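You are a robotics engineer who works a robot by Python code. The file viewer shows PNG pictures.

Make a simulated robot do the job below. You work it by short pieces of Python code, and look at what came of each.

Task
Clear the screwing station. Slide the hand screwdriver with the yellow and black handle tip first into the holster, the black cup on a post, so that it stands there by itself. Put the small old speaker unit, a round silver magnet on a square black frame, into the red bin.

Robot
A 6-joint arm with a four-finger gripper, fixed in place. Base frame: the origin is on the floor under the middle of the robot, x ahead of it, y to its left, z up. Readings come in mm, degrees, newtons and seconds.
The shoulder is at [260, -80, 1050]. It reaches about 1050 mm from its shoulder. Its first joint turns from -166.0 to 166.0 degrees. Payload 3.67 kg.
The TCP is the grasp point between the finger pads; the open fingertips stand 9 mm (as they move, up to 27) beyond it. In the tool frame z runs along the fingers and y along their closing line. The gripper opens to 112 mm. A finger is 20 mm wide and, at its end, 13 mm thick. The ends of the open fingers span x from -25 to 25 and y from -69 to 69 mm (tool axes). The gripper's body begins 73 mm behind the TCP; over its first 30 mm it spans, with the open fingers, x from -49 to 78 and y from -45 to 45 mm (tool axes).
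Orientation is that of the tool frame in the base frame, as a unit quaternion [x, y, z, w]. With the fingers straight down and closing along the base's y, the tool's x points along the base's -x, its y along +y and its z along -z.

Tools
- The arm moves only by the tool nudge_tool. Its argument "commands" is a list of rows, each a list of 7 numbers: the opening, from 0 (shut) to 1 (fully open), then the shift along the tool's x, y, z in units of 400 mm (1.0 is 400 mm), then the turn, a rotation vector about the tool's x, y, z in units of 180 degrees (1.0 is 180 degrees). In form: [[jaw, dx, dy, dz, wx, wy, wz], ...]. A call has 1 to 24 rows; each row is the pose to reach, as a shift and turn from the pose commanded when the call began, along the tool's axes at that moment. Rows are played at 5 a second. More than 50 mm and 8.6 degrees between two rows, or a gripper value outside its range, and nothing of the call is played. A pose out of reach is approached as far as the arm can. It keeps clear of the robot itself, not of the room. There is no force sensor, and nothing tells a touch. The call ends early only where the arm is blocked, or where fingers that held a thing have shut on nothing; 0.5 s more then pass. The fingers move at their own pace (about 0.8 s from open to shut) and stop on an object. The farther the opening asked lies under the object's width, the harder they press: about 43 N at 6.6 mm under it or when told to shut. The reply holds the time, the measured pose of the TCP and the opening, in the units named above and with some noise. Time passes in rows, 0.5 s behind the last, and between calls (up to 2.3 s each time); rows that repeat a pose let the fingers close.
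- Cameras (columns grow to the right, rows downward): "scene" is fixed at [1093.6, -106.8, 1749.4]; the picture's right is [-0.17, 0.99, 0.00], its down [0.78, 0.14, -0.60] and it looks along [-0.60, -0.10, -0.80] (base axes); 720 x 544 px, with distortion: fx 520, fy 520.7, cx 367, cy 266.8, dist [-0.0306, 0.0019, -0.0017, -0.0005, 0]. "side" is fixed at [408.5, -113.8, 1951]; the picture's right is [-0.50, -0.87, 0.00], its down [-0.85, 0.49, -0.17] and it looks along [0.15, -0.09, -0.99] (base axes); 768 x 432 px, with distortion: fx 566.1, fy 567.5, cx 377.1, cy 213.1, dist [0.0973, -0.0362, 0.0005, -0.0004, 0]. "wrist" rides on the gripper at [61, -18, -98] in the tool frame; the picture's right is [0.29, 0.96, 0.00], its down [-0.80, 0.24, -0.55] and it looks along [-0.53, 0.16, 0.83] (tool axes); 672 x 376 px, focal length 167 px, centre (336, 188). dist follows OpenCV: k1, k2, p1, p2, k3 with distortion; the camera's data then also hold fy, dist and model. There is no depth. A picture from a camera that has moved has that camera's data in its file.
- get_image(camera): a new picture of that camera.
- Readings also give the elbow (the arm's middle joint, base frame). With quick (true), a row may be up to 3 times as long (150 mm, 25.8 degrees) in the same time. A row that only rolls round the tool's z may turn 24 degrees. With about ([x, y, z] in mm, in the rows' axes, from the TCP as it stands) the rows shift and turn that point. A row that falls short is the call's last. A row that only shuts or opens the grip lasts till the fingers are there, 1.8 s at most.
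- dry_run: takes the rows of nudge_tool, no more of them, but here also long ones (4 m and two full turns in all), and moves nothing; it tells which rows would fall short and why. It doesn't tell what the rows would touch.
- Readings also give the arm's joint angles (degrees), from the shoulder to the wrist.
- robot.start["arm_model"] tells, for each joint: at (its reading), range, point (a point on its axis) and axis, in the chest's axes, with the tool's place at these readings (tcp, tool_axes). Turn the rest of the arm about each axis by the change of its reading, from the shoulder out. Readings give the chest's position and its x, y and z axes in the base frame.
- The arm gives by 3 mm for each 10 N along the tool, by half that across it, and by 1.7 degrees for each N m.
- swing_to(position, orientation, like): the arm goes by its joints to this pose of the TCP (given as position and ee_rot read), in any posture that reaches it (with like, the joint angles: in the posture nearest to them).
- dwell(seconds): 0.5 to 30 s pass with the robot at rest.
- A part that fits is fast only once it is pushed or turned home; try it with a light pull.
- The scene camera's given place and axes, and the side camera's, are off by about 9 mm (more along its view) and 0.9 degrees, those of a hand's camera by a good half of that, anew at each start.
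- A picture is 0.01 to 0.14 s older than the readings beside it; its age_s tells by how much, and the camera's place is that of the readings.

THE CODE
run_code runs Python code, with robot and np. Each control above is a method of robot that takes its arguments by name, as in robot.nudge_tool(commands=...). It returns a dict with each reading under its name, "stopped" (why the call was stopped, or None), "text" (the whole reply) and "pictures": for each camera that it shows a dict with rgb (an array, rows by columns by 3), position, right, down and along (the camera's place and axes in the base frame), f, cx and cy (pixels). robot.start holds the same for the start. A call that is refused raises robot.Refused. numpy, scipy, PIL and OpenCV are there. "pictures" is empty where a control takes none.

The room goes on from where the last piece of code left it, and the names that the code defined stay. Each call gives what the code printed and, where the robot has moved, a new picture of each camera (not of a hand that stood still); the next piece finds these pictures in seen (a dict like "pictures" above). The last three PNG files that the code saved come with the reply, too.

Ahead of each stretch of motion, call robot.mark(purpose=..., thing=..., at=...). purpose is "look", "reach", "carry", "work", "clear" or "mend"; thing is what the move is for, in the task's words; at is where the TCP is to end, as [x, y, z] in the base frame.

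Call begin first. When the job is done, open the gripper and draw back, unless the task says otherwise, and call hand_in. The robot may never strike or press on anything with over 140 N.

Request:
begin()

```text
The code runs in /workdir/runs/start0.
time_s: 0.0
position: [182.8, -398.3, 1193.9]
ee_rot: [0.001, 1.0, 0.0, -0.001]
opening: 112.0
joint angles: [91.6, -13.2, 0.0, 115.4, 0.0, 77.7, -91.5]
elbow: [262.0, -21.3, 1473.4]
chest position: [260.9, -2.1, 1048.4]
chest axes: [[1.0, 0.0, -0.001], [0.0, 1.0, 0.0008], [0.001, -0.0008, 1.0]]
at 0 s; pictures: scene, wrist, side
```

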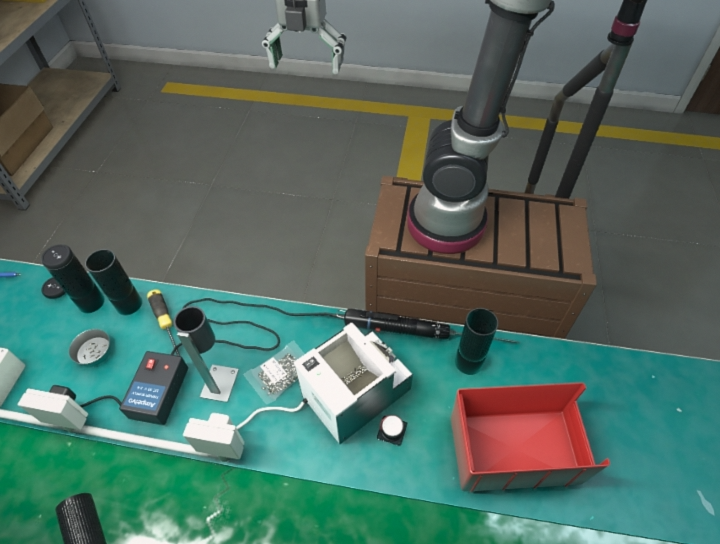

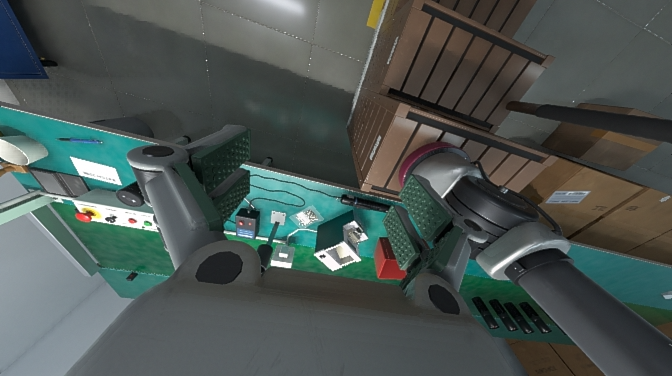

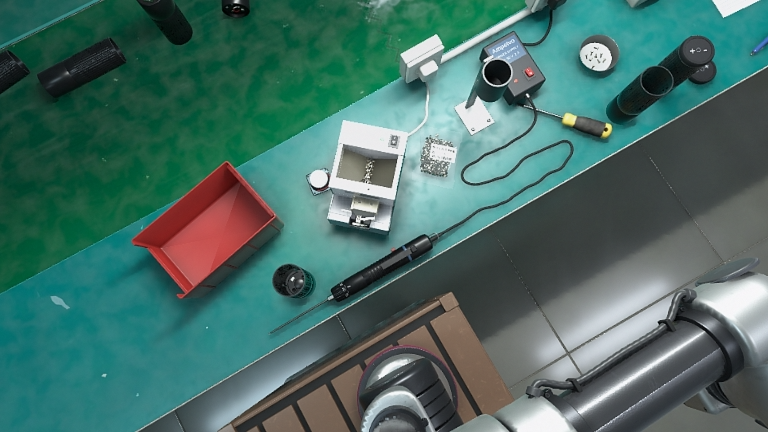

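```python
from PIL import Image
import cv2
S=robot.start
print(S.keys())
for k,v in S.items():
    if k!='pictures': print(k,v)
for c,p in S['pictures'].items():
    print(c,{k:v for k,v in p.items() if k!='rgb'})
def crop(p,x0,y0,x1,y1,s,name):
    im=Image.fromarray(np.asarray(p['rgb']).astype(np.uint8)).crop((x0,y0,x1,y1)).resize(((x1-x0)*s,(y1-y0)*s),Image.BICUBIC)
    im.save(name)
P=S['pictures']
crop(P['scene'],110,260,290,430,6,'a.png')
crop(P['side'],440,20,640,170,6,'b.png')
```

```text
dict_keys(['stopped', 'text', 'time_s', 'position', 'ee_rot', 'opening', 'joint angles', 'elbow', 'chest position', 'chest axes', 'pictures', 'arm_model'])
stopped None
text time_s: 0.0
position: [182.8, -398.3, 1193.9]
ee_rot: [0.001, 1.0, 0.0, -0.001]
opening: 112.0
joint angles: [91.6, -13.2, 0.0, 115.4, 0.0, 77.7, -91.5]
elbow: [262.0, -21.3, 1473.4]
chest position: [260.9, -2.1, 1048.4]
chest axes: [[1.0, 0.0, -0.001], [0.0, 1.0, 0.0008], [0.001, -0.0008, 1.0]]
time_s 0.0
position [182.8, -398.3, 1193.9]
ee_rot [0.001, 1.0, 0.0, -0.001]
opening 112.0
joint angles [91.6, -13.2, 0.0, 115.4, 0.0, 77.7, -91.5]
elbow [262.0, -21.3, 1473.4]
chest position [260.9, -2.1, 1048.4]
chest axes [[1.0, 0.0, -0.001], [0.0, 1.0, 0.0008], [0.001, -0.0008, 1.0]]
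arm_model {'at': [91.58, -13.15, 0.0, 115.43, -0.01, 77.67, -91.51], 'range': [[-164.0, 164.0], [-84.0, 118.0], [0.0, 0.0], [2.0, 147.0], [-164.0, 164.0], [-115.0, 115.0], [-172.0, 172.0]], 'point': [[-0.9, -79.2, -148.9], [-1.0, -79.1, 1.1], [-0.4, -50.1, 124.9], [0.1, -21.3, 423.0], [-3.4, -147.3, 436.7], [-79.2, -395.2, 382.5], [-79.1, -395.3, 312.5]], 'axis': [[0.001, -0.0008, -1.0], [0.9996, -0.0276, 0.001], [0.0, 0.0, 0.0], [0.9996, -0.0276, 0.001], [-0.0268, -0.9769, -0.2118], [0.9996, -0.0276, 0.0009], [0.0008, -0.0018, -1.0]], 'slides': [False, False, False, False, False, False, False], 'tcp': [-79.0, -395.6, 146.0], 'tool_axes': [[-1.0, 0.0012, -0.0008], [0.0012, 1.0, -0.0018], [0.0008, -0.0018, -1.0]]}
scene {'position': array([1093.6, -106.8, 1749.4]), 'right': array([-0.1712,  0.9852,  0.    ]), 'down': array([ 0.7845,  0.1363, -0.605 ]), 'along': array([-0.596 , -0.1036, -0.7963]), 'f': 520.0, 'cx': 367.0, 'cy': 266.8, 'fy': 520.7, 'dist': array([-0.0306,  0.0019, -0.0017, -0.0005,  0.    ]), 'model': 'radial', 'age_s': 0.049}
wrist {'position': array([ 122.2, -414.7, 1291.3]), 'right': array([-2.855e-01,  9.583e-01, -4.000e-04]), 'down': array([0.7983, 0.2381, 0.5531]), 'along': array([ 0.5301,  0.1576, -0.8331]), 'f': 167.3, 'cx': 336.0, 'cy': 188.0, 'age_s': 0.026}
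side {'position': array([ 408.5, -113.8, 1951. ]), 'right': array([-0.4998, -0.8661,  0.    ]), 'down': array([-0.8532,  0.4923, -0.172 ]), 'along': array([ 0.149 , -0.086 , -0.9851]), 'f': 566.1, 'cx': 377.1, 'cy': 213.1, 'fy': 567.5, 'dist': array([ 0.0973, -0.0362,  0.0005, -0.0004,  0.    ]), 'model': 'radial', 'age_s': 0.027}
at 0 s; pictures: a.png, b.png
```

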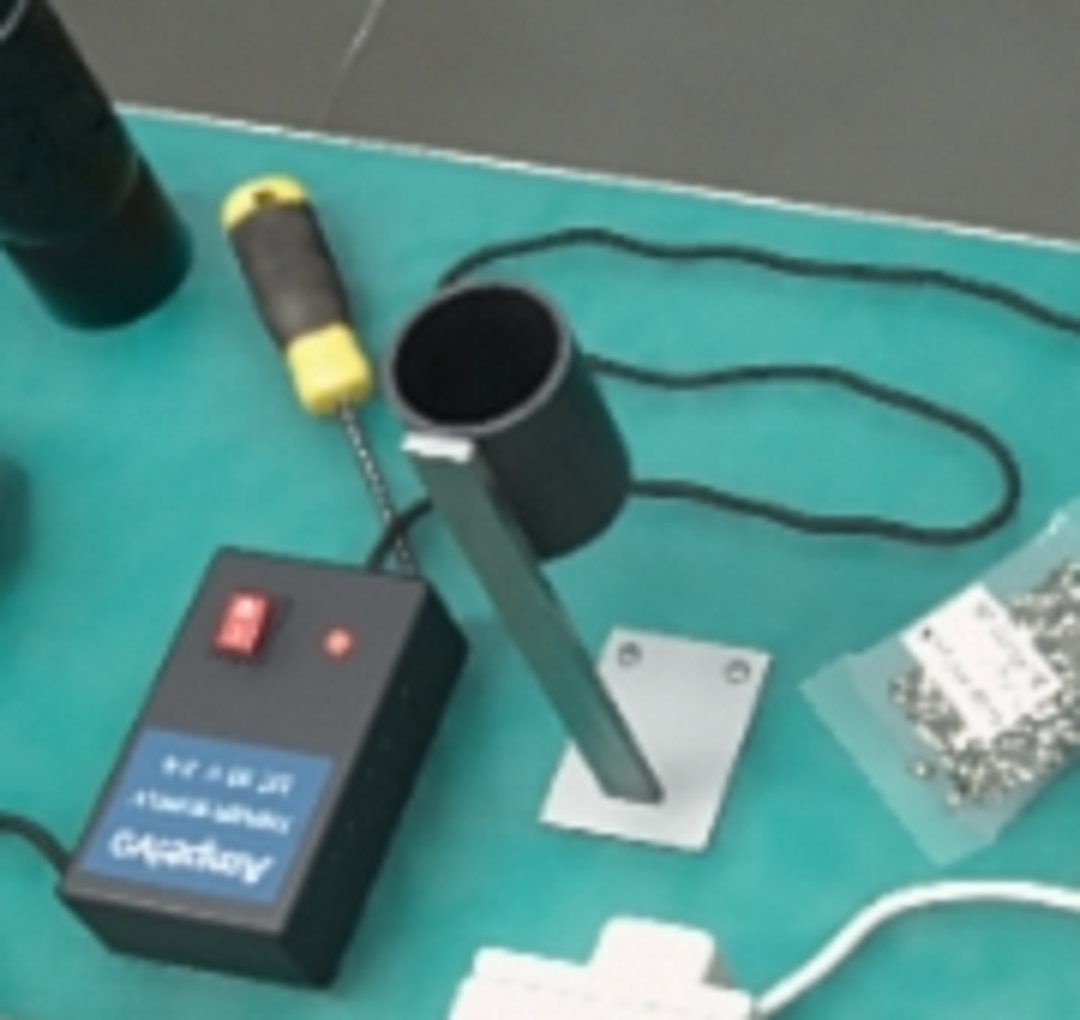

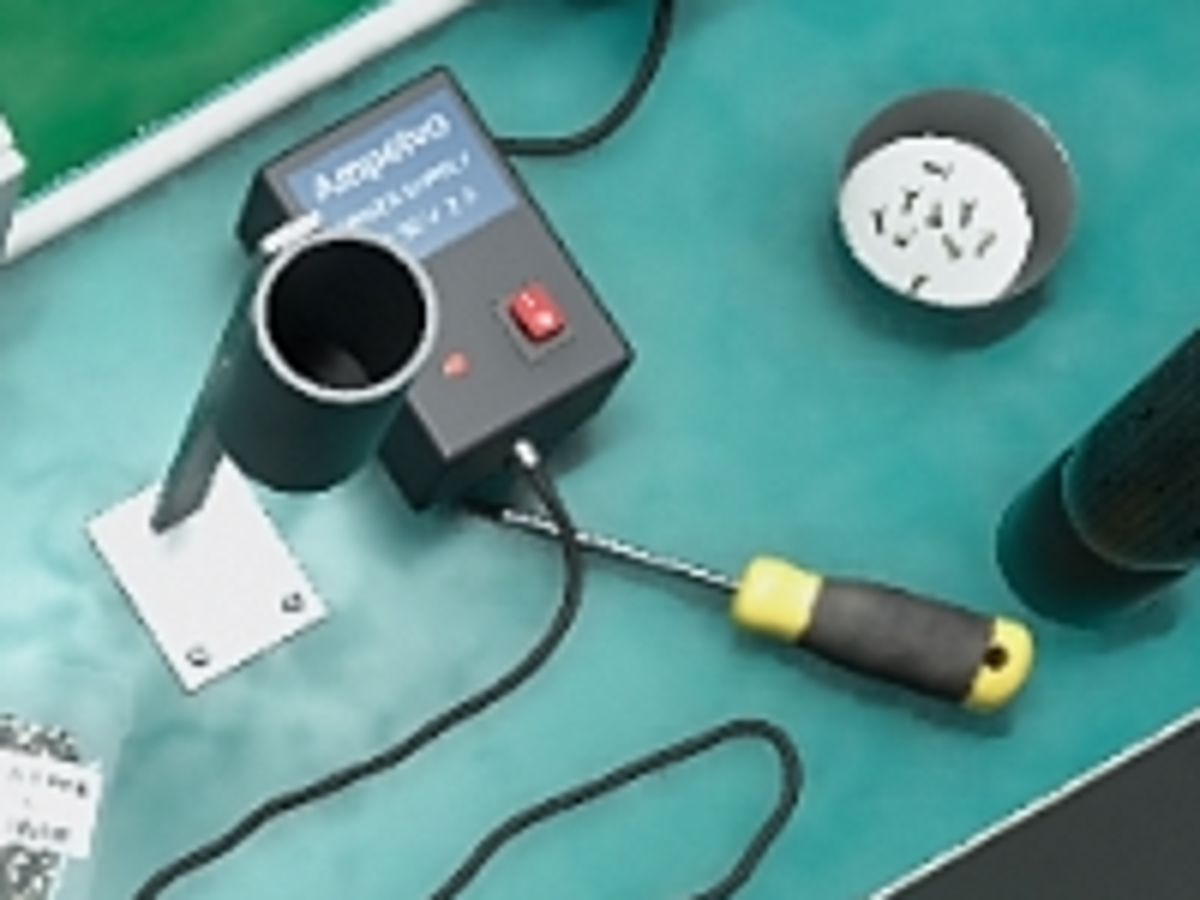

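```python
from scipy.spatial.transform import Rotation as R
def ray(p,u,v):
    fy=p.get('fy',p['f'])
    K=np.array([[p['f'],0,p['cx']],[0,fy,p['cy']],[0,0,1.]])
    d=np.array(p.get('dist',np.zeros(5)),float)
    x,y=cv2.undistortPoints(np.array([[[u,v]]],float),K,d)[0,0]
    r=x*np.array(p['right'])+y*np.array(p['down'])+np.array(p['along'])
    return np.array(p['position'],float),r/np.linalg.norm(r)
def proj(p,X):
    X=np.atleast_2d(np.array(X,float))-np.array(p['position'])
    c=np.c_[X@np.array(p['right']),X@np.array(p['down']),X@np.array(p['along'])]
    fy=p.get('fy',p['f'])
    K=np.array([[p['f'],0,p['cx']],[0,fy,p['cy']],[0,0,1.]])
    return cv2.projectPoints(c,np.zeros(3),np.zeros(3),K,np.array(p.get('dist',np.zeros(5)),float))[0][:,0]
def tri(*rs):
    A=np.zeros((3,3));b=np.zeros(3)
    for o,d in rs:
        M=np.eye(3)-np.outer(d,d);A+=M;b+=M@o
    X=np.linalg.solve(A,b)
    return X,[round(float(np.linalg.norm(np.cross(X-o,d))),1) for o,d in rs]
def onz(p,u,v,z):
    o,d=ray(p,u,v);return o+d*(z-o[2])/d[2]
np.set_printoptions(precision=1,suppress=True)
A=lambda x,y:(110+(x+.5)/6-.5,260+(y+.5)/6-.5)
B=lambda x,y:(440+(x+.5)/6-.5,20+(y+.5)/6-.5)
pts={'hole':((265,198),(995,657)),'shaftbase':((342,405),(735,587)),'cup':((479,356),(346,314)),'led':((338,642),(455,365)),'switch':((245,620),(537,313)),
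'pl1':((612,629),(329,612)),'pl2':((771,655),(190,692)),'pl3':((704,850),(85,527)),'scr1':((629,654),(293,602)),'scr2':((738,670),(198,657)),
'ps1':((220,548),(633,354)),'ps2':((425,580),(444,460)),'ps3':((62,887),(441,66)),'posttop':((439,446),(292,234))}
for k,(a,b) in pts.items():
    print(k,*tri(ray(P['scene'],*A(*a)),ray(P['side'],*B(*b))))
crop(P['scene'],340,370,520,510,6,'a.png')
crop(P['side'],260,110,420,250,6,'b.png')
crop(P['wrist'],200,150,420,300,5,'c.png')
```

```text
hole [ 500.9 -731.1  745. ] [11.6, 11.6]
shaftbase [ 573.3 -675.9  722.8] [11.8, 11.8]
cup [ 672.5 -510.2  964.1] [10.5, 10.5]
led [ 687.9 -612.7  771.1] [11.3, 11.3]
switch [ 688.1 -645.4  777. ] [11.6, 11.6]
pl1 [ 642.5 -543.7  716.5] [12.1, 12.1]
pl2 [ 642.4 -482.6  716.5] [12.0, 12.0]
pl3 [ 717.7 -482.6  715. ] [11.9, 11.9]
scr1 [ 652.1 -533.1  719.1] [12.2, 12.2]
scr2 [ 651.7 -491.2  720.1] [11.9, 11.9]
ps1 [ 659.4 -670.8  768.2] [11.7, 11.7]
ps2 [ 659.7 -591.3  770.6] [10.6, 10.6]
ps3 [ 788.  -669.1  769.6] [11.6, 11.6]
posttop [ 703.  -510.5  962.9] [10.1, 10.1]
at 0 s; pictures: a.png, b.png, c.png
```

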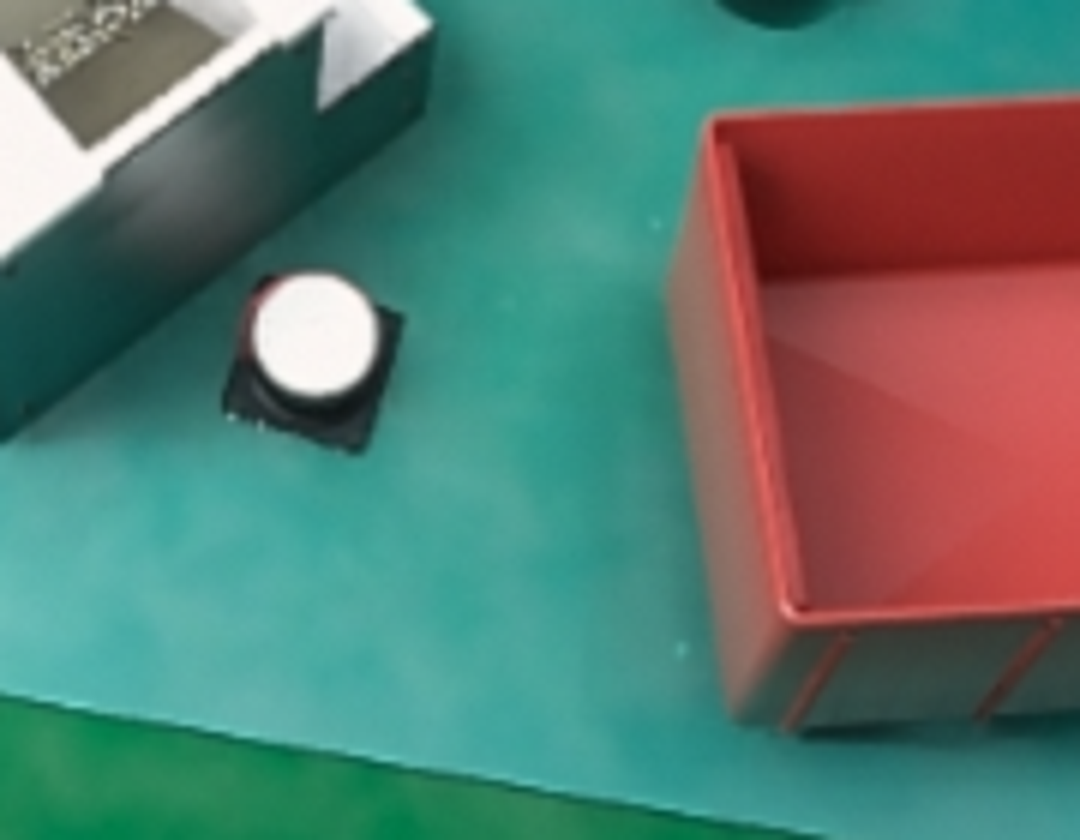

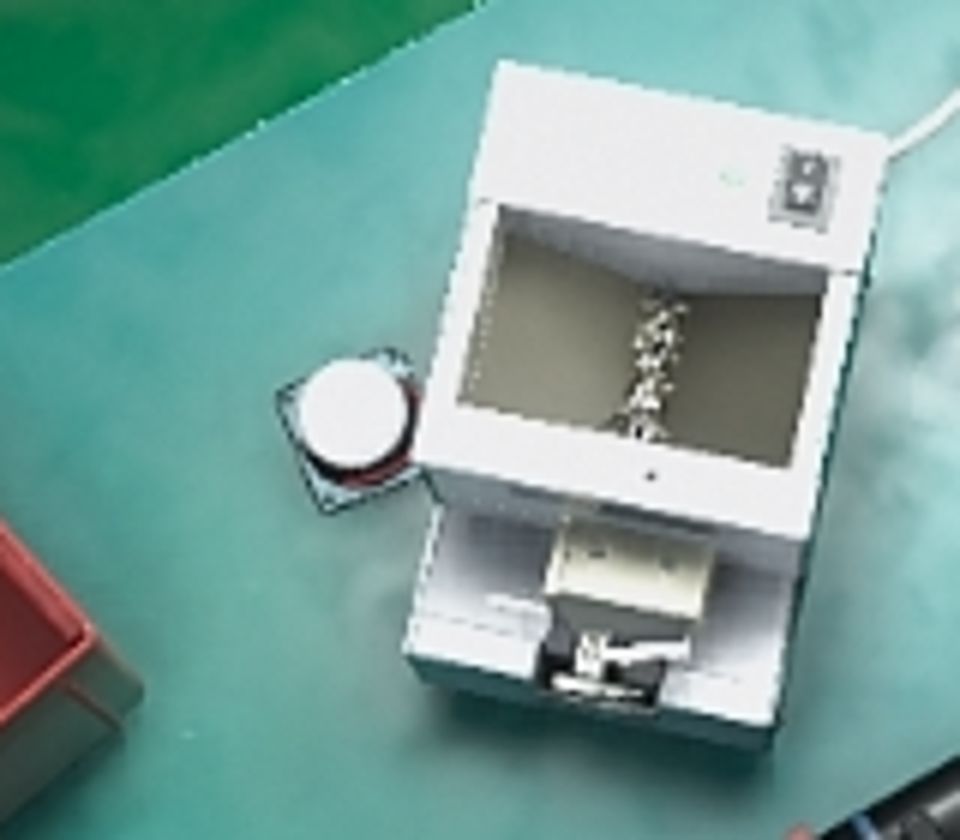

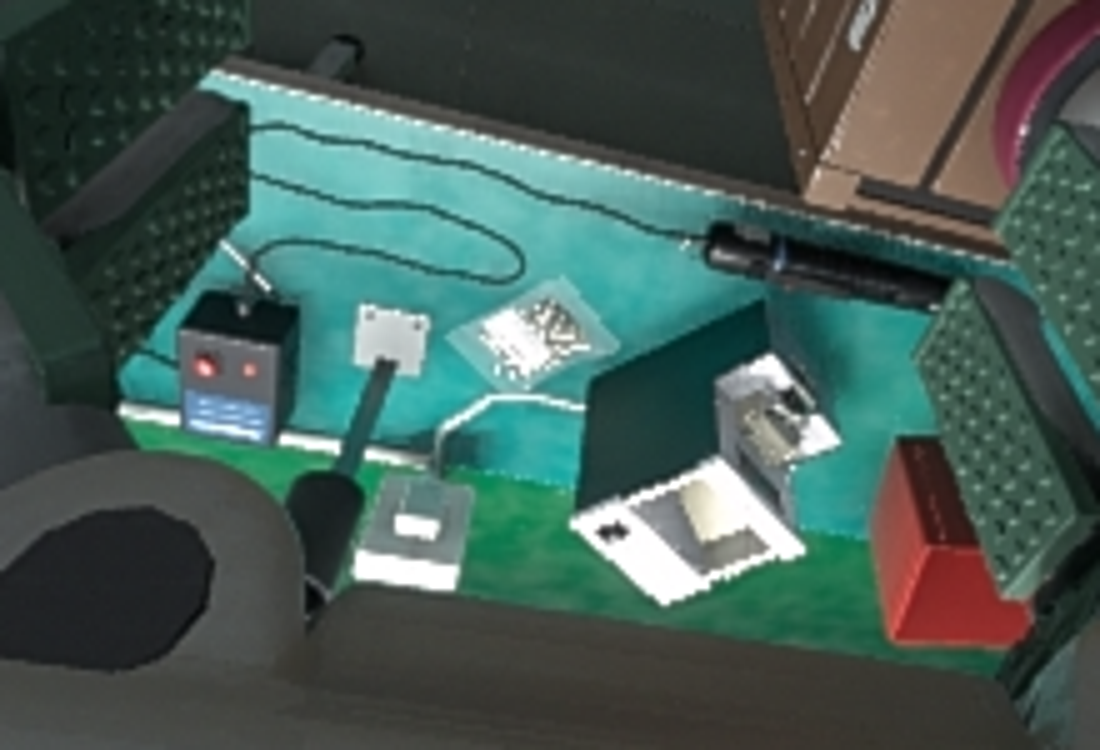

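```python
def avg(cam,n=4):
    ps=[robot.get_image(camera=cam) for i in range(n)]
    p=dict(ps[-1]['pictures'][cam]); p['rgb']=np.mean([q['pictures'][cam]['rgb'] for q in ps],0).round().astype(np.uint8)
    p['reply']={k:v for k,v in ps[-1].items() if k!='pictures'}
    for k in ('position','right','down','along'): p[k]=np.mean([q['pictures'][cam][k] for q in ps],0)
    return p
I={}
for c in ('scene','side','wrist'): I[c+'0']=avg(c)
print(I['wrist0']['reply'], I['wrist0']['position'])
from PIL import ImageDraw
def gcrop(p,x0,y0,x1,y1,s,name,marks=None,gamma=1.0,step=10):
    a=np.asarray(p['rgb']).astype(float)/255
    a=(a**gamma*255).astype(np.uint8)
    im=Image.fromarray(a).crop((x0,y0,x1,y1)).resize(((x1-x0)*s,(y1-y0)*s),Image.BICUBIC)
    d=ImageDraw.Draw(im)
    if marks is not None:
        for u,v in marks:
            x=(u+.5-x0)*s-.5;y=(v+.5-y0)*s-.5
            d.ellipse((x-2,y-2,x+2,y+2),fill=(255,0,255))
    im.save(name)
def cv(x0,y0,s): return lambda x,y:(x0+(x+.5)/s-.5,y0+(y+.5)/s-.5)
gcrop(I['scene0'],240,0,370,90,8,'a.png')
gcrop(I['scene0'],280,290,630,510,4,'b.png')
gcrop(I['side0'],120,100,470,340,4,'c.png')
```

```text
{'stopped': None, 'text': 'taken', 'taken': ''} [ 122.2 -414.7 1291.3]
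at 0 s; pictures: a.png, b.png, c.png
```

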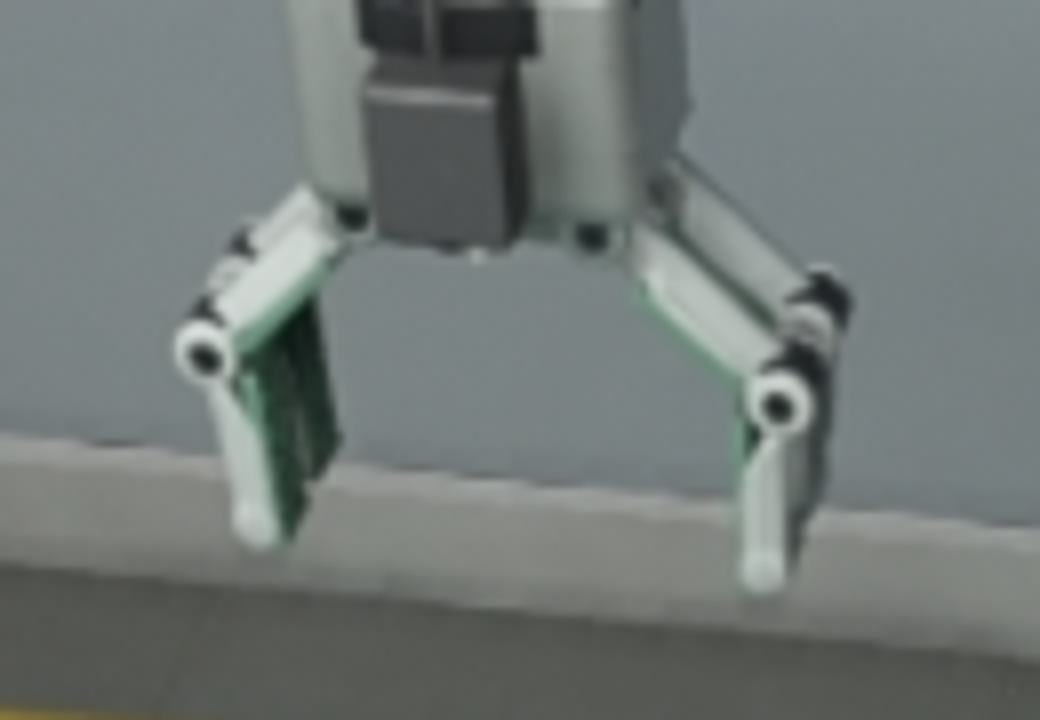

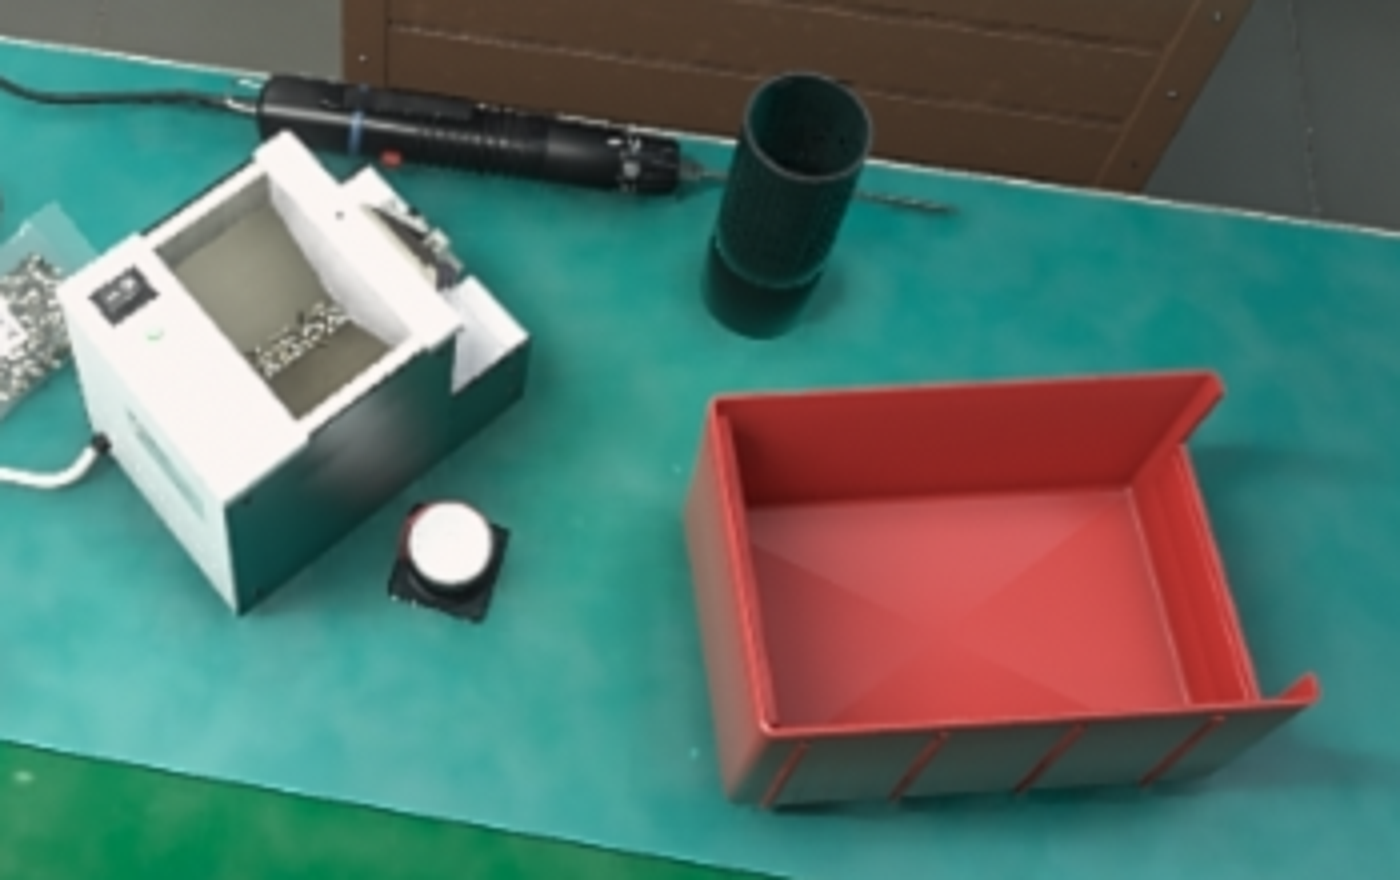

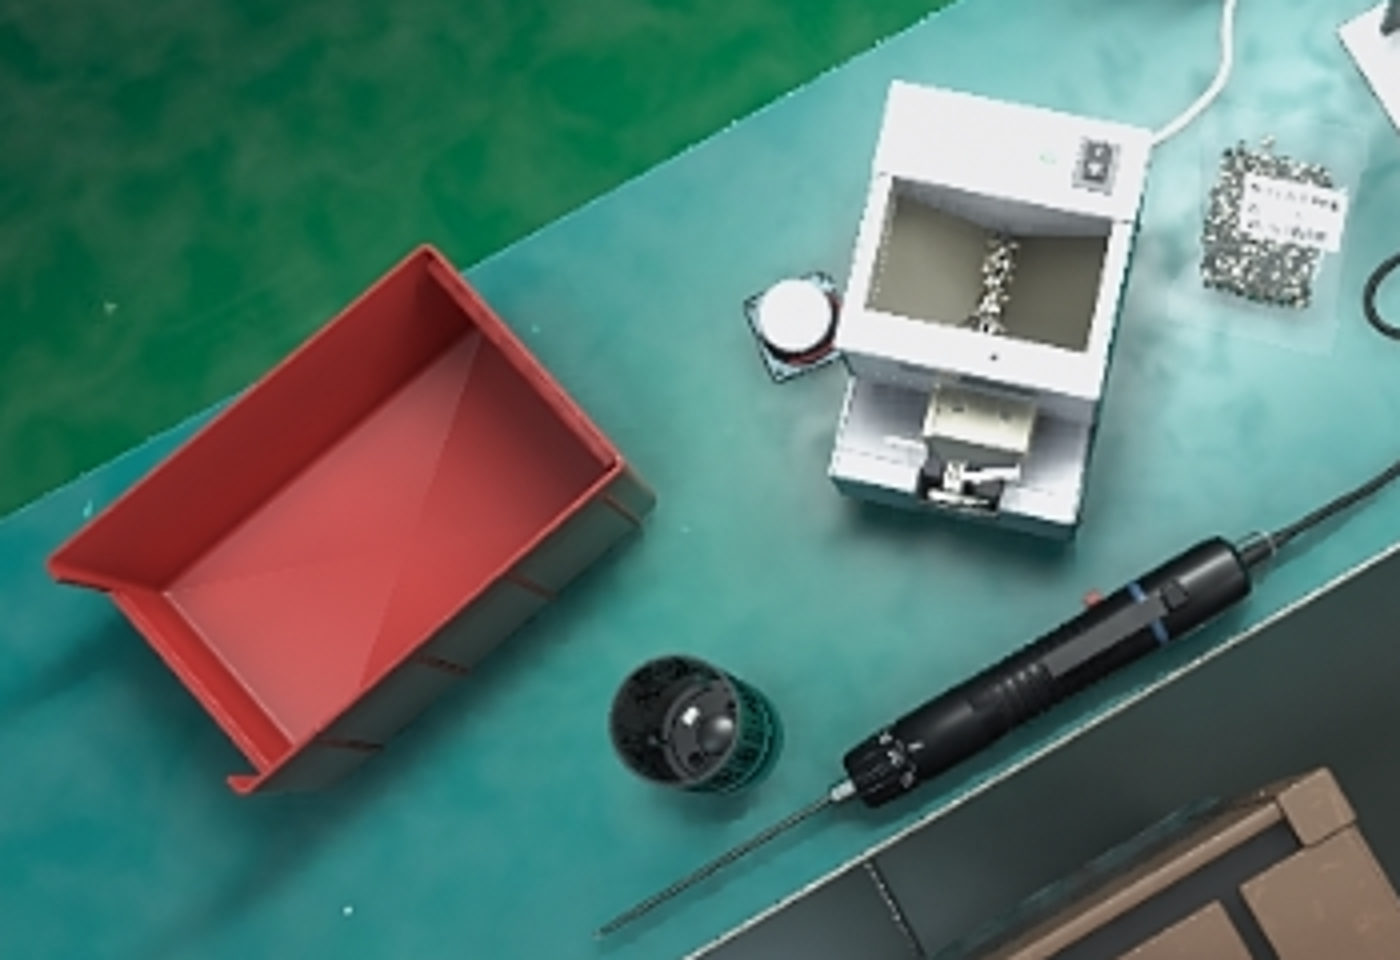

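```python
from scipy.optimize import least_squares
obs=[]  # (image, name, u, v, sigma)
def add(img,f,d,sig=0.5):
    for k,xy in d.items(): obs.append((img,k,*f(*xy),sig))
add('scene0',A,{k:v[0] for k,v in pts.items() if k not in('shaftbase',)})
add('side0',B,{k:v[1] for k,v in pts.items() if k not in('shaftbase',)})
add('scene0',cv(280,290,4),{'f1':(225,505),'f2':(57,290),'f3':(286,130),'f4':(463,325),'fled':(154,335),'fdot':(340,215),'fsw':(124,294),'spk':(450,543),'sp1':(482,622),'sp2':(510,531),'sp3':(388,596),'bin1':(766,735),'bin2':(712,399),'bin3':(1216,373),'bin4':(1316,702),'w1':(693,752),'w2':(677,468),'ebtn':(391,157),'etip':(951,209),'tube':(808,125),'f5':(530,336),'binf':(1131,489)})
add('side0',cv(120,100,4),{'f1':(892,80),'f2':(1153,131),'f3':(1098,398),'f4':(833,347),'fled':(1048,156),'fdot':(994,357),'fsw':(1097,165),'spk':(795,315),'sp1':(742,302),'sp2':(778,383),'sp3':(823,271),'bin1':(426,244),'bin2':(625,463),'bin3':(243,796),'bin4':(48,567),'w1':(535,328),'w2':(685,529),'ebtn':(1093,598),'etip':(597,936),'tube':(675,721),'f5':(829,476)})
add('wrist0',cv(200,150,5),{'led':(250,370),'switch':(206,364),'pl1':(357,305),'pl2':(430,314),'pl3':(424,375),'f2':(570,522),'f1':(665,605),'f4':(806,549),'f3':(720,456),'fsw':(613,530),'ps1':(180,328),'ps2':(280,342),'ps3':(184,432),'bin2':(930,545),'bin1':(895,643),'f5':(842,441)},0.6)
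TP={'wrist0':(np.array(S['position']),R.from_quat(S['ee_rot']).as_matrix())}
TP['scene0']=TP['side0']=TP['wrist0']
# points that ride with the tool: (image, tool xyz, u, v, sigma)
tobs=[('scene0',(-25,-62.5,3),*cv(240,0,8)(255,526),1.2),('scene0',(-25,62.5,3),*cv(240,0,8)(762,572),1.2)]
def corr(p,c):
    M=np.c_[p['right'],p['down'],p['along']]
    U,_,Vt=np.linalg.svd(M);M=U@Vt
    M2=M@R.from_rotvec(np.radians(c[3:6])).as_matrix()
    q=dict(p);q['position']=np.array(p['position'])+M@c[:3];q['right'],q['down'],q['along']=M2.T
    return q
CI={'scene':0,'side':1,'wrist':2}
def cidx(img): return [v for k,v in CI.items() if img.startswith(k)][0]
extra=lambda X:[(X['pl1'][2]-X['pl2'][2])/1,(X['pl3'][2]-X['pl2'][2])/1,(X['w1'][2]-X['w2'][2])/.5,(X['pl2'][2]-3-X['w2'][2])/1.5,(X['bin1'][2]-X['bin3'][2])/1.5,(X['bin2'][2]-X['bin4'][2])/1.5]
def BA(verbose=True):
    global C,X3,CAM
    names=sorted({o[1] for o in obs if sum(q[1]==o[1] for q in obs)>1})
    ob=[o for o in obs if o[1] in names]
    X0=np.array([tri(*[ray(I[o[0]],o[2],o[3]) for o in ob if o[1]==n])[0] for n in names])
    imgs=sorted({o[0] for o in ob}|{o[0] for o in tobs})
    sg=np.array([[5,5,8,.52,.52,.52],[5,5,8,.52,.52,.52],[2.8,2.8,4.5,.3,.3,.3]])
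    by={i:[o for o in ob if o[0]==i] for i in imgs}
    def res(x,show=False):
        c=x[:18].reshape(3,6);X=dict(zip(names,x[18:].reshape(-1,3)))
        r=list((c/sg).ravel())
        for i in imgs:
            p=corr(I[i],c[cidx(i)])
            if by[i]:
                e=proj(p,[X[o[1]] for o in by[i]])-np.array([o[2:4] for o in by[i]])
                r+=list((e/np.array([o[4] for o in by[i]])[:,None]).ravel())
                if show:
                    print(i,'rms',np.sqrt((e**2).mean()).round(2),[(o[1],k.round(1)) for o,k in zip(by[i],e) if np.abs(k).max()>1])
            for o in tobs:
                if o[0]==i:
                    e=proj(p,TP[i][0]+TP[i][1]@np.array(o[1]))[0]-o[2:4]
                    r+=list(e/o[4])
                    if show: print('  tool',o[1],e)
        return np.array(r+extra(X))
    s=least_squares(res,np.r_[np.zeros(18),X0.ravel()],loss='soft_l1',f_scale=2)
    C=s.x[:18].reshape(3,6);X3=dict(zip(names,s.x[18:].reshape(-1,3)))
    sd=np.sqrt(np.diag(np.linalg.inv(s.jac.T@s.jac)))
    res(s.x,True)
    with np.printoptions(precision=2): print(C,'\n',sd[:18].reshape(3,6))
    if verbose:
        for n,e in zip(names,sd[18:].reshape(-1,3)): print(n,X3[n],e)
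def cam(i): return corr(I[i],C[cidx(i)])
BA()
gcrop(I['scene0'],20,230,200,380,6,'a.png',gamma=.6)
gcrop(I['side0'],560,20,740,170,6,'b.png',gamma=.6)
```

```text
scene0 rms 0.18 []
  tool (-25, -62.5, 3) [ 0.9 -0.4]
  tool (-25, 62.5, 3) [-0.1 -0.3]
side0 rms 0.19 []
wrist0 rms 0.38 []
[[-6.6  -3.76 -0.48  0.39 -0.34  0.09]
 [-0.18  0.57 -4.    0.11 -0.54 -0.37]
 [ 4.79  0.24 -0.91  0.15  0.23 -0.04]] 
 [[4.1  4.48 5.92 0.24 0.21 0.25]
 [3.7  3.94 4.82 0.24 0.22 0.25]
 [3.07 2.74 2.8  0.27 0.24 0.22]]
bin1 [817.    7.3 868.8] [4.4 3.9 4.6]
bin2 [671.7 -25.8 867.2] [3.9 3.5 4.5]
bin3 [620.2 202.1 868.5] [4.3 4.6 4.7]
bin4 [764.4 234.7 865.9] [4.7 5.  4.7]
cup [ 676.9 -504.1  987.4] [3.3 3.1 4. ]
ebtn [ 511.5 -198.7  768.7] [3.6 2.9 5.4]
etip [487.6 107.  760.3] [4.2 4.  5.8]
f1 [ 768.7 -229.7  897.2] [3.8 3.2 4.4]
f2 [ 682.9 -327.   897.6] [3.5 2.9 4.2]
f3 [ 581.4 -239.6  896.6] [3.3 2.7 4.1]
f4 [ 666.9 -141.4  894.6] [3.6 3.  4.2]
f5 [ 627.9 -110.3  814.3] [3.7 3.2 4.8]
fdot [ 623.3 -205.7  899. ] [3.4 2.8 4.4]
fled [ 697.2 -277.3  897.9] [3.6 2.9 4.4]
fsw [ 680.8 -295.1  900.1] [3.5 2.9 4.2]
hole [ 510.8 -718.2  778.6] [3.6 4.3 5.5]
led [ 692.9 -601.8  804.3] [3.8 3.8 4.9]
pl1 [ 648.  -535.5  749.5] [3.7 3.6 5.1]
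pl2 [ 647.2 -476.   749.2] [3.7 3.4 5. ]
pl3 [ 721.2 -474.9  749.1] [3.9 3.6 5.1]
posttop [ 706.9 -504.   986.5] [3.4 3.2 4. ]
ps1 [ 665.3 -658.1  801.6] [3.7 4.  5. ]
ps2 [ 664.6 -582.5  800.3] [3.7 3.7 5. ]
ps3 [ 790.6 -655.7  803.5] [4.1 4.3 5.1]
scr1 [ 657.1 -525.   751.9] [3.7 3.7 5.6]
scr2 [ 656.5 -484.4  752.3] [3.7 3.5 5.5]
sp1 [ 749.  -114.5  748.2] [4.2 3.6 5.6]
sp2 [ 700.4 -108.4  745. ] [4.1 3.6 5.7]
sp3 [ 743.2 -161.5  745.5] [4.1 3.5 5.6]
spk [ 721.9 -135.3  772.4] [4.  3.5 5.4]
switch [ 693.  -634.   809.1] [3.8 3.9 4.9]
tube [544.8   5.5 910.7] [3.6 3.3 4.4]
w1 [792.3  -9.2 746.3] [4.5 4.1 5.1]
w2 [654.1 -28.1 746.3] [4.1 3.7 5.1]
at 0 s; pictures: a.png, b.png
```

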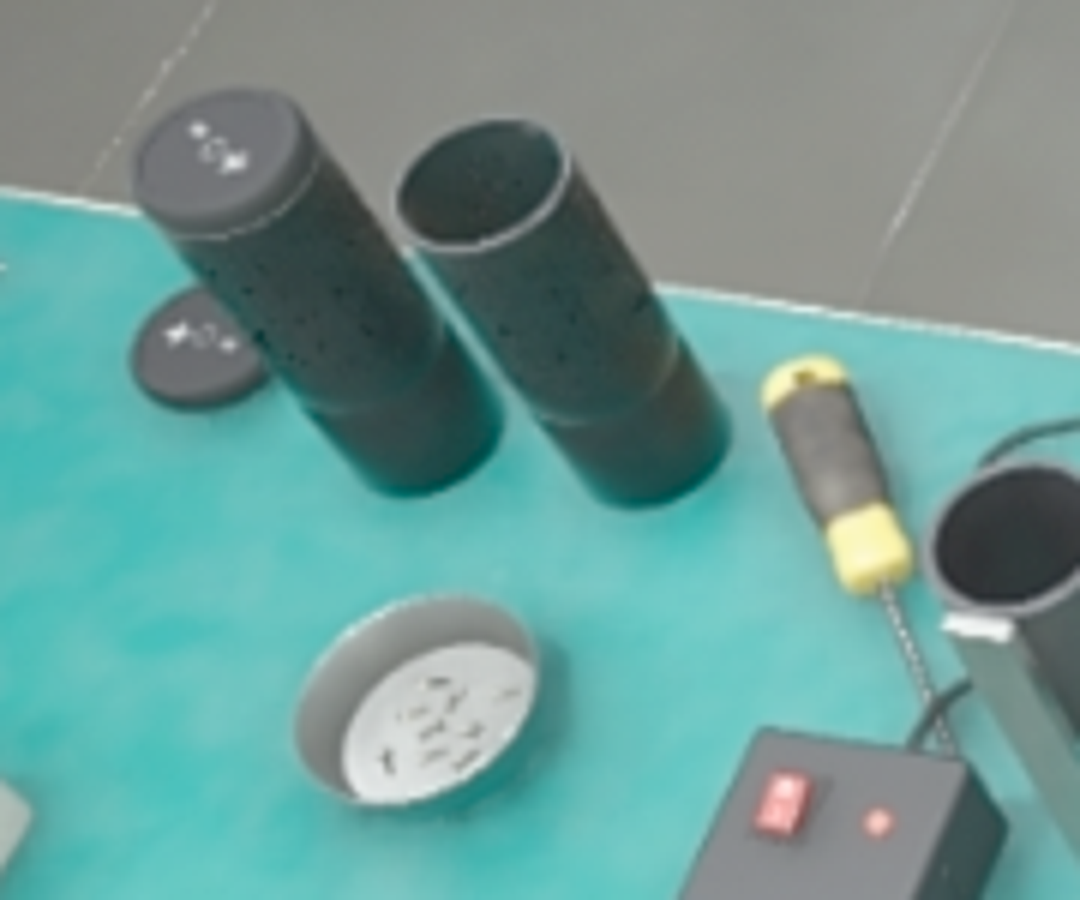

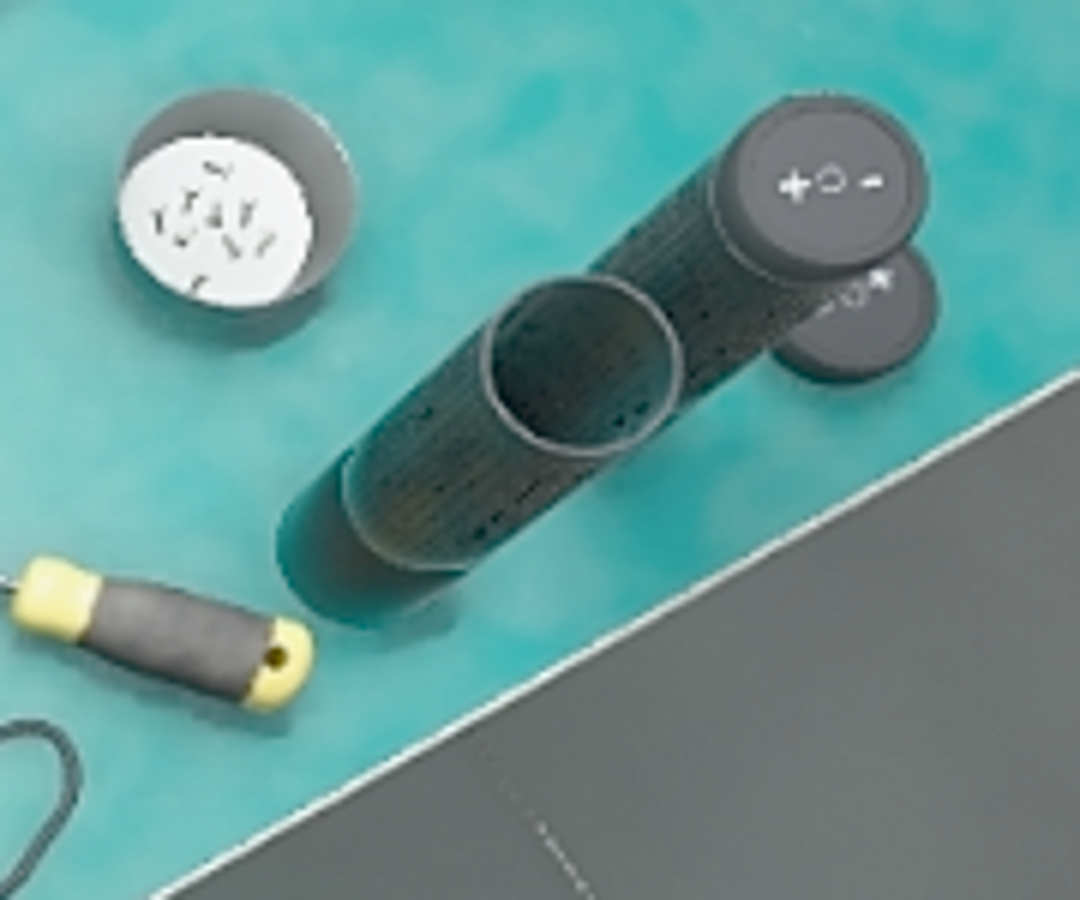

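```python
add('scene0',cv(20,230,6),{'t1':(482,185),'t2plus':(234,162),'t2min':(198,130),'lidplus':(178,333)})
add('side0',cv(560,20,6),{'t1':(583,365),'t2plus':(794,186),'t2min':(872,181),'lidplus':(880,278)})
BA(False)
for n in ('t1','t2plus','t2min','lidplus','hole','cup','w1'): print(n,X3[n])
sd_,sc_=cam('side0'),cam('scene0')
zt=X3['w1'][2]
for n,xy,z in [('tip',(465,505),zt+6),('base',(735,587),zt+13),('butt',(1032,675),zt+17),('e1',(935,598),zt+17),('e2',(905,683),zt+17),('n1',(822,577),zt+14),('n2',(802,640),zt+14),('y1',(775,558),zt+14),('y2',(752,630),zt+14),('capL',(998,617),zt+17),('capR',(968,705),zt+17),('loop',(780,735),zt+3),('loop2',(793,780),zt+3),('loop3',(745,727),zt+3),('edge1',(880,895),zt),('edge2',(1195,715),zt)]:
    print(n,onz(sd_,*B(*xy),z))
for n,xy,z in [('base',(342,405),zt+13),('butt',(255,178),zt+17),('sh',(412,570),zt+7)]:
    print('scene',n,onz(sc_,*A(*xy),z))
for xy in [(254,314),(438,314),(346,225),(346,402),(265,314),(427,314)]: 
    q=onz(sd_,*B(*xy),X3['cup'][2]);print(q,np.linalg.norm(q-X3['cup']))
for xy in [(481,365),(685,365)]: 
    q=onz(sd_,*cv(560,20,6)(*xy),X3['t1'][2]);print(q,np.linalg.norm(q-X3['t1']))
# cable
cab_s=[(524,450),(545,490),(563,525),(572,560),(571,600),(555,635),(510,680)]
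cab_c=np.array([(372,570),(385,545),(400,525),(415,513),(430,505)],float)
cab_w=np.array([(245,310),(247,285),(252,262),(275,247),(310,242),(350,246)],float)
for xy in cab_s:
    out=[]
    for pp,f,cc in ((sc_,A,cab_c),(cam('wrist0'),cv(200,150,5),cab_w)):
        t=np.linspace(0,len(cc)-1,100);c=np.c_[np.interp(t,range(len(cc)),cc[:,0]),np.interp(t,range(len(cc)),cc[:,1])]
        out.append(min((tri(ray(sd_,*B(*xy)),ray(pp,*f(*k))) for k in c),key=lambda r:r[1][0]))
    print(xy,out)
def ring(c,r,n=40): 
    t=np.linspace(0,2*np.pi,n,endpoint=False);return np.array(c)+r*np.c_[np.cos(t),np.sin(t),0*t]
cu=X3['cup']
M=np.r_[ring(cu,27),ring(cu-[0,0,90],27)]
gcrop(I['scene0'],160,295,240,375,12,'a.png',proj(sc_,M),gamma=.5)
gcrop(I['side0'],460,45,560,125,12,'b.png',proj(sd_,M),gamma=.5)
```

```text
scene0 rms 0.17 []
  tool (-25, -62.5, 3) [ 0.9 -0.4]
  tool (-25, 62.5, 3) [-0.1 -0.3]
side0 rms 0.19 []
wrist0 rms 0.38 []
[[-6.45 -3.38 -0.5   0.41 -0.35  0.1 ]
 [-0.09  0.83 -3.77  0.13 -0.55 -0.35]
 [ 4.76  0.28 -0.86  0.14  0.23 -0.03]] 
 [[4.04 4.26 5.92 0.23 0.21 0.24]
 [3.67 3.86 4.75 0.23 0.22 0.24]
 [3.06 2.74 2.79 0.27 0.24 0.22]]
t1 [ 532.  -783.8  910. ]
t2plus [ 547.1 -862.4  924.2]
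t2min [ 536.3 -882.7  924.6]
lidplus [ 524.6 -985.   763. ]
hole [ 510.9 -718.1  778.7]
cup [ 676.9 -504.1  987.3]
w1 [792.4  -9.3 746.5]
tip [ 657.4 -598.5  752.5]
base [ 580.8 -662.9  759.5]
butt [ 500.1 -733.3  763.5]
e1 [ 541.2 -719.7  763.5]
e2 [ 519.8 -693.4  763.5]
n1 [ 568.3 -691.1  760.5]
n2 [ 551.9 -672.2  760.5]
y1 [ 582.8 -680.5  760.5]
y2 [ 564.  -659.   760.5]
capL [ 524.1 -734.8  763.5]
capR [ 501.9 -708.   763.5]
loop [ 526.9 -651.3  749.5]
loop2 [ 510.4 -646.3  749.5]
loop3 [ 535.7 -642.2  749.5]
edge1 [ 459.3 -651.   746.5]
edge2 [ 460.1 -783.2  746.5]
scene base [ 582.4 -662.6  759.5]
scene butt [ 493.5 -735.7  763.5]
scene sh [ 640.  -613.1  753.5]
[ 690.7 -480.8  987.3] 27.109114452049532
[ 663.2 -527.9  987.3] 27.391650306470986
[ 700.9 -518.9  987.3] 28.1688756907369
[ 653.4 -490.1  987.3] 27.34896272424095
[ 689.1 -483.6  987.3] 23.840945811770855
[ 664.9 -525.1  987.3] 24.144218520410288
[ 548.  -757.4  910. ] 30.855442492184523
[ 516.3 -810.8  910. ] 31.253321362763675
(524, 450) [(array([ 657.1, -612.2,  786.2]), [1.4, 1.4]), (array([ 660.2, -619.3,  773.2]), [0.0, 0.0])]
(545, 490) [(array([ 645.2, -621.3,  765. ]), [0.0, 0.0]), (array([ 646.2, -623.3,  760.3]), [0.0, 0.0])]
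(563, 525) [(array([ 631.2, -621. ,  762.3]), [0.0, 0.0]), (array([ 630.9, -620.4,  763.7]), [0.0, 0.0])]
(572, 560) [(array([ 619.2, -619. ,  757.2]), [0.0, 0.0]), (array([ 618.8, -618.2,  759.2]), [0.0, 0.0])]
(571, 600) [(array([ 609.2, -618.9,  743.9]), [2.6, 2.6]), (array([ 605.7, -608.5,  762. ]), [0.1, 0.1])]
(555, 635) [(array([ 603.9, -618.1,  732.3]), [8.7, 8.7]), (array([ 597.8, -598. ,  759.4]), [0.2, 0.2])]
(510, 680) [(array([ 601. , -608.6,  726.7]), [19.9, 19.9]), (array([ 592.4, -577.3,  753.2]), [0.0, 0.0])]
at 0 s; pictures: a.png, b.png
```

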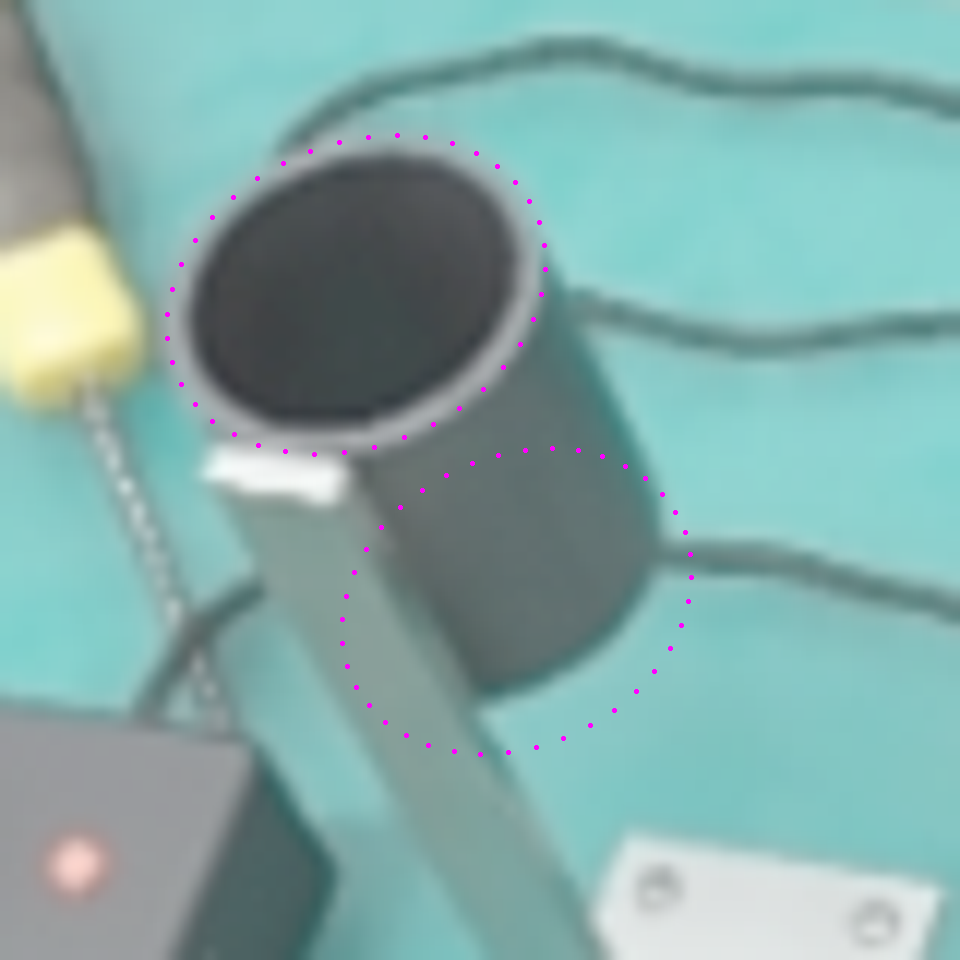

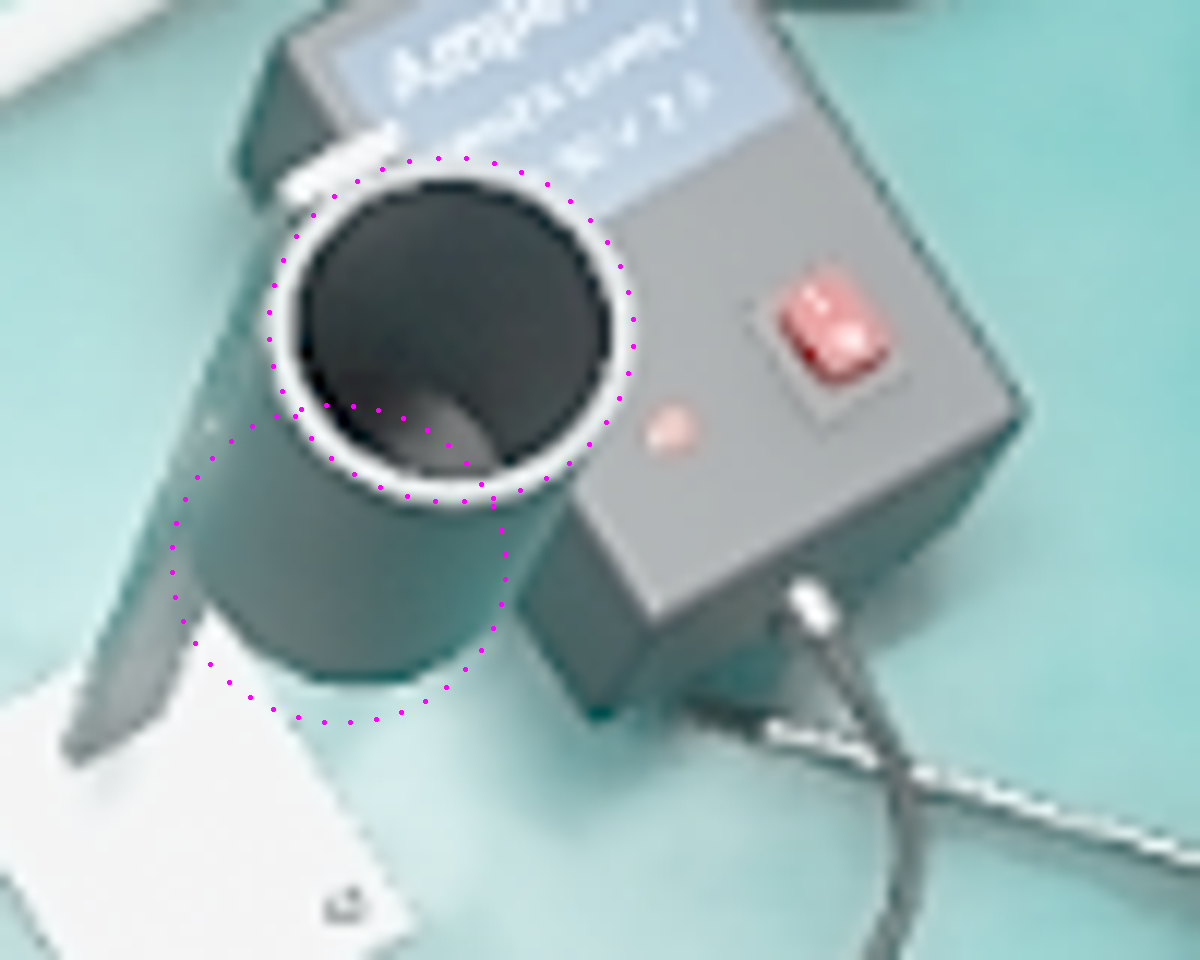

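```python
a=np.mean([robot.get_image(camera='side')['pictures']['side']['rgb'] for i in range(12)],0)
b=a[52:94,476:518]
print(b.mean(2)[22:36,8:30].round().astype(int))
Image.fromarray((np.clip(b/75,0,1)*255).astype(np.uint8)).resize((840,840),Image.BICUBIC).save('a.png')
am=S['arm_model']
CH=np.array(S['chest axes']).T; CP=np.array(S['chest position'])
J=[0,1,3,4,5,6]
def fk(q,links=False):
    Rm=np.eye(3);t=np.zeros(3);L=[]
    for j in range(7):
        p=np.array(am['point'][j]);L.append(CP+CH@(Rm@p+t))
        if j==2: continue
        ax=np.array(am['axis'][j]);ax=ax/np.linalg.norm(ax)
        r=R.from_rotvec(ax*np.radians(q[j]-am['at'][j])).as_matrix()
        t=t+Rm@(p-r@p);Rm=Rm@r
    pos=CP+CH@(Rm@np.array(am['tcp'])+t);M=CH@Rm@np.array(am['tool_axes']).T
    return (pos,M,L) if links else (pos,M)
def ik(pos,M,q0):
    q=np.array(q0,float)
    def f(x):
        q[J]=x;p,m=fk(q);return np.r_[p-pos,300*R.from_matrix(m@M.T).as_rotvec()]
    s=least_squares(f,q[J].copy());q[J]=s.x;return q.copy(),np.linalg.norm(s.fun)
print(fk(S['joint angles']))
gcrop(I['wrist0'],0,0,672,376,2,'b.png',gamma=.7)
```

```text
[[ 81   0   8  10  10  10  10  10  10   9  12  13  13  13  14  15  15  17
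   17  18  19  19]
 [157  12   5  10  10  10  10  10   9  11  12  12  12  14  13  14  16  17
   18  18  19  19]
 [202  22   0   7   6   7   6   7   9  11  11  12  11  12  13  14  15  17
   18  18  19  20]
 [231 115   1   3   7   8   8   7   9  11  13  17  13  11  11  13  15  17
   18  19  20  21]
 [214 212  44   0   6   7   7   8  10  12  17  25  26  25   8  11  15  17
   17  18  20  21]
 [164 235 144  20   0   7   8  10  12  15  19  28  40  51  37   9  14  17
   18  19  21  23]
 [ 40 198 223 104   1   2   8  10  14  17  24  32  44  54  59  41  13  16
   18  20  21  20]
 [ 37  89 223 220  95   2   2  11  20  27  34  38  47  55  57  58  32  15
   19  19  17  11]
 [ 45  33 115 203 223 106  35   6  13  34  41  46  52  57  56  58  49  17
   13   9  10  70]
 [ 49  43  37  95 196 227 184 112  29  23  37  43  52  58  54  53  50  30
    5  48 145 204]
 [ 49  47  43  35  39 150 235 233 206 100  86  30  35  40  43  42  41 104
  166 231 226 211]
 [ 49  47  46  43  34  26  48 167 204 225 238 229 217 197 215 216 226 233
  210 189 134  44]
 [ 48  48  45  44  43  38  28  23  50 114 135 148 169 187 185 163 136 121
   89  60  30  40]
 [ 48  47  45  44  42  41  38  34  29  24  21  31  42  54  53  43  33  28
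   31  37  44  52]]
(array([ 182. , -397.7, 1194.6]), array([[-1.,  0., -0.],
       [ 0.,  1., -0.],
       [ 0., -0., -1.]]))
at 0 s; pictures: a.png, b.png
```

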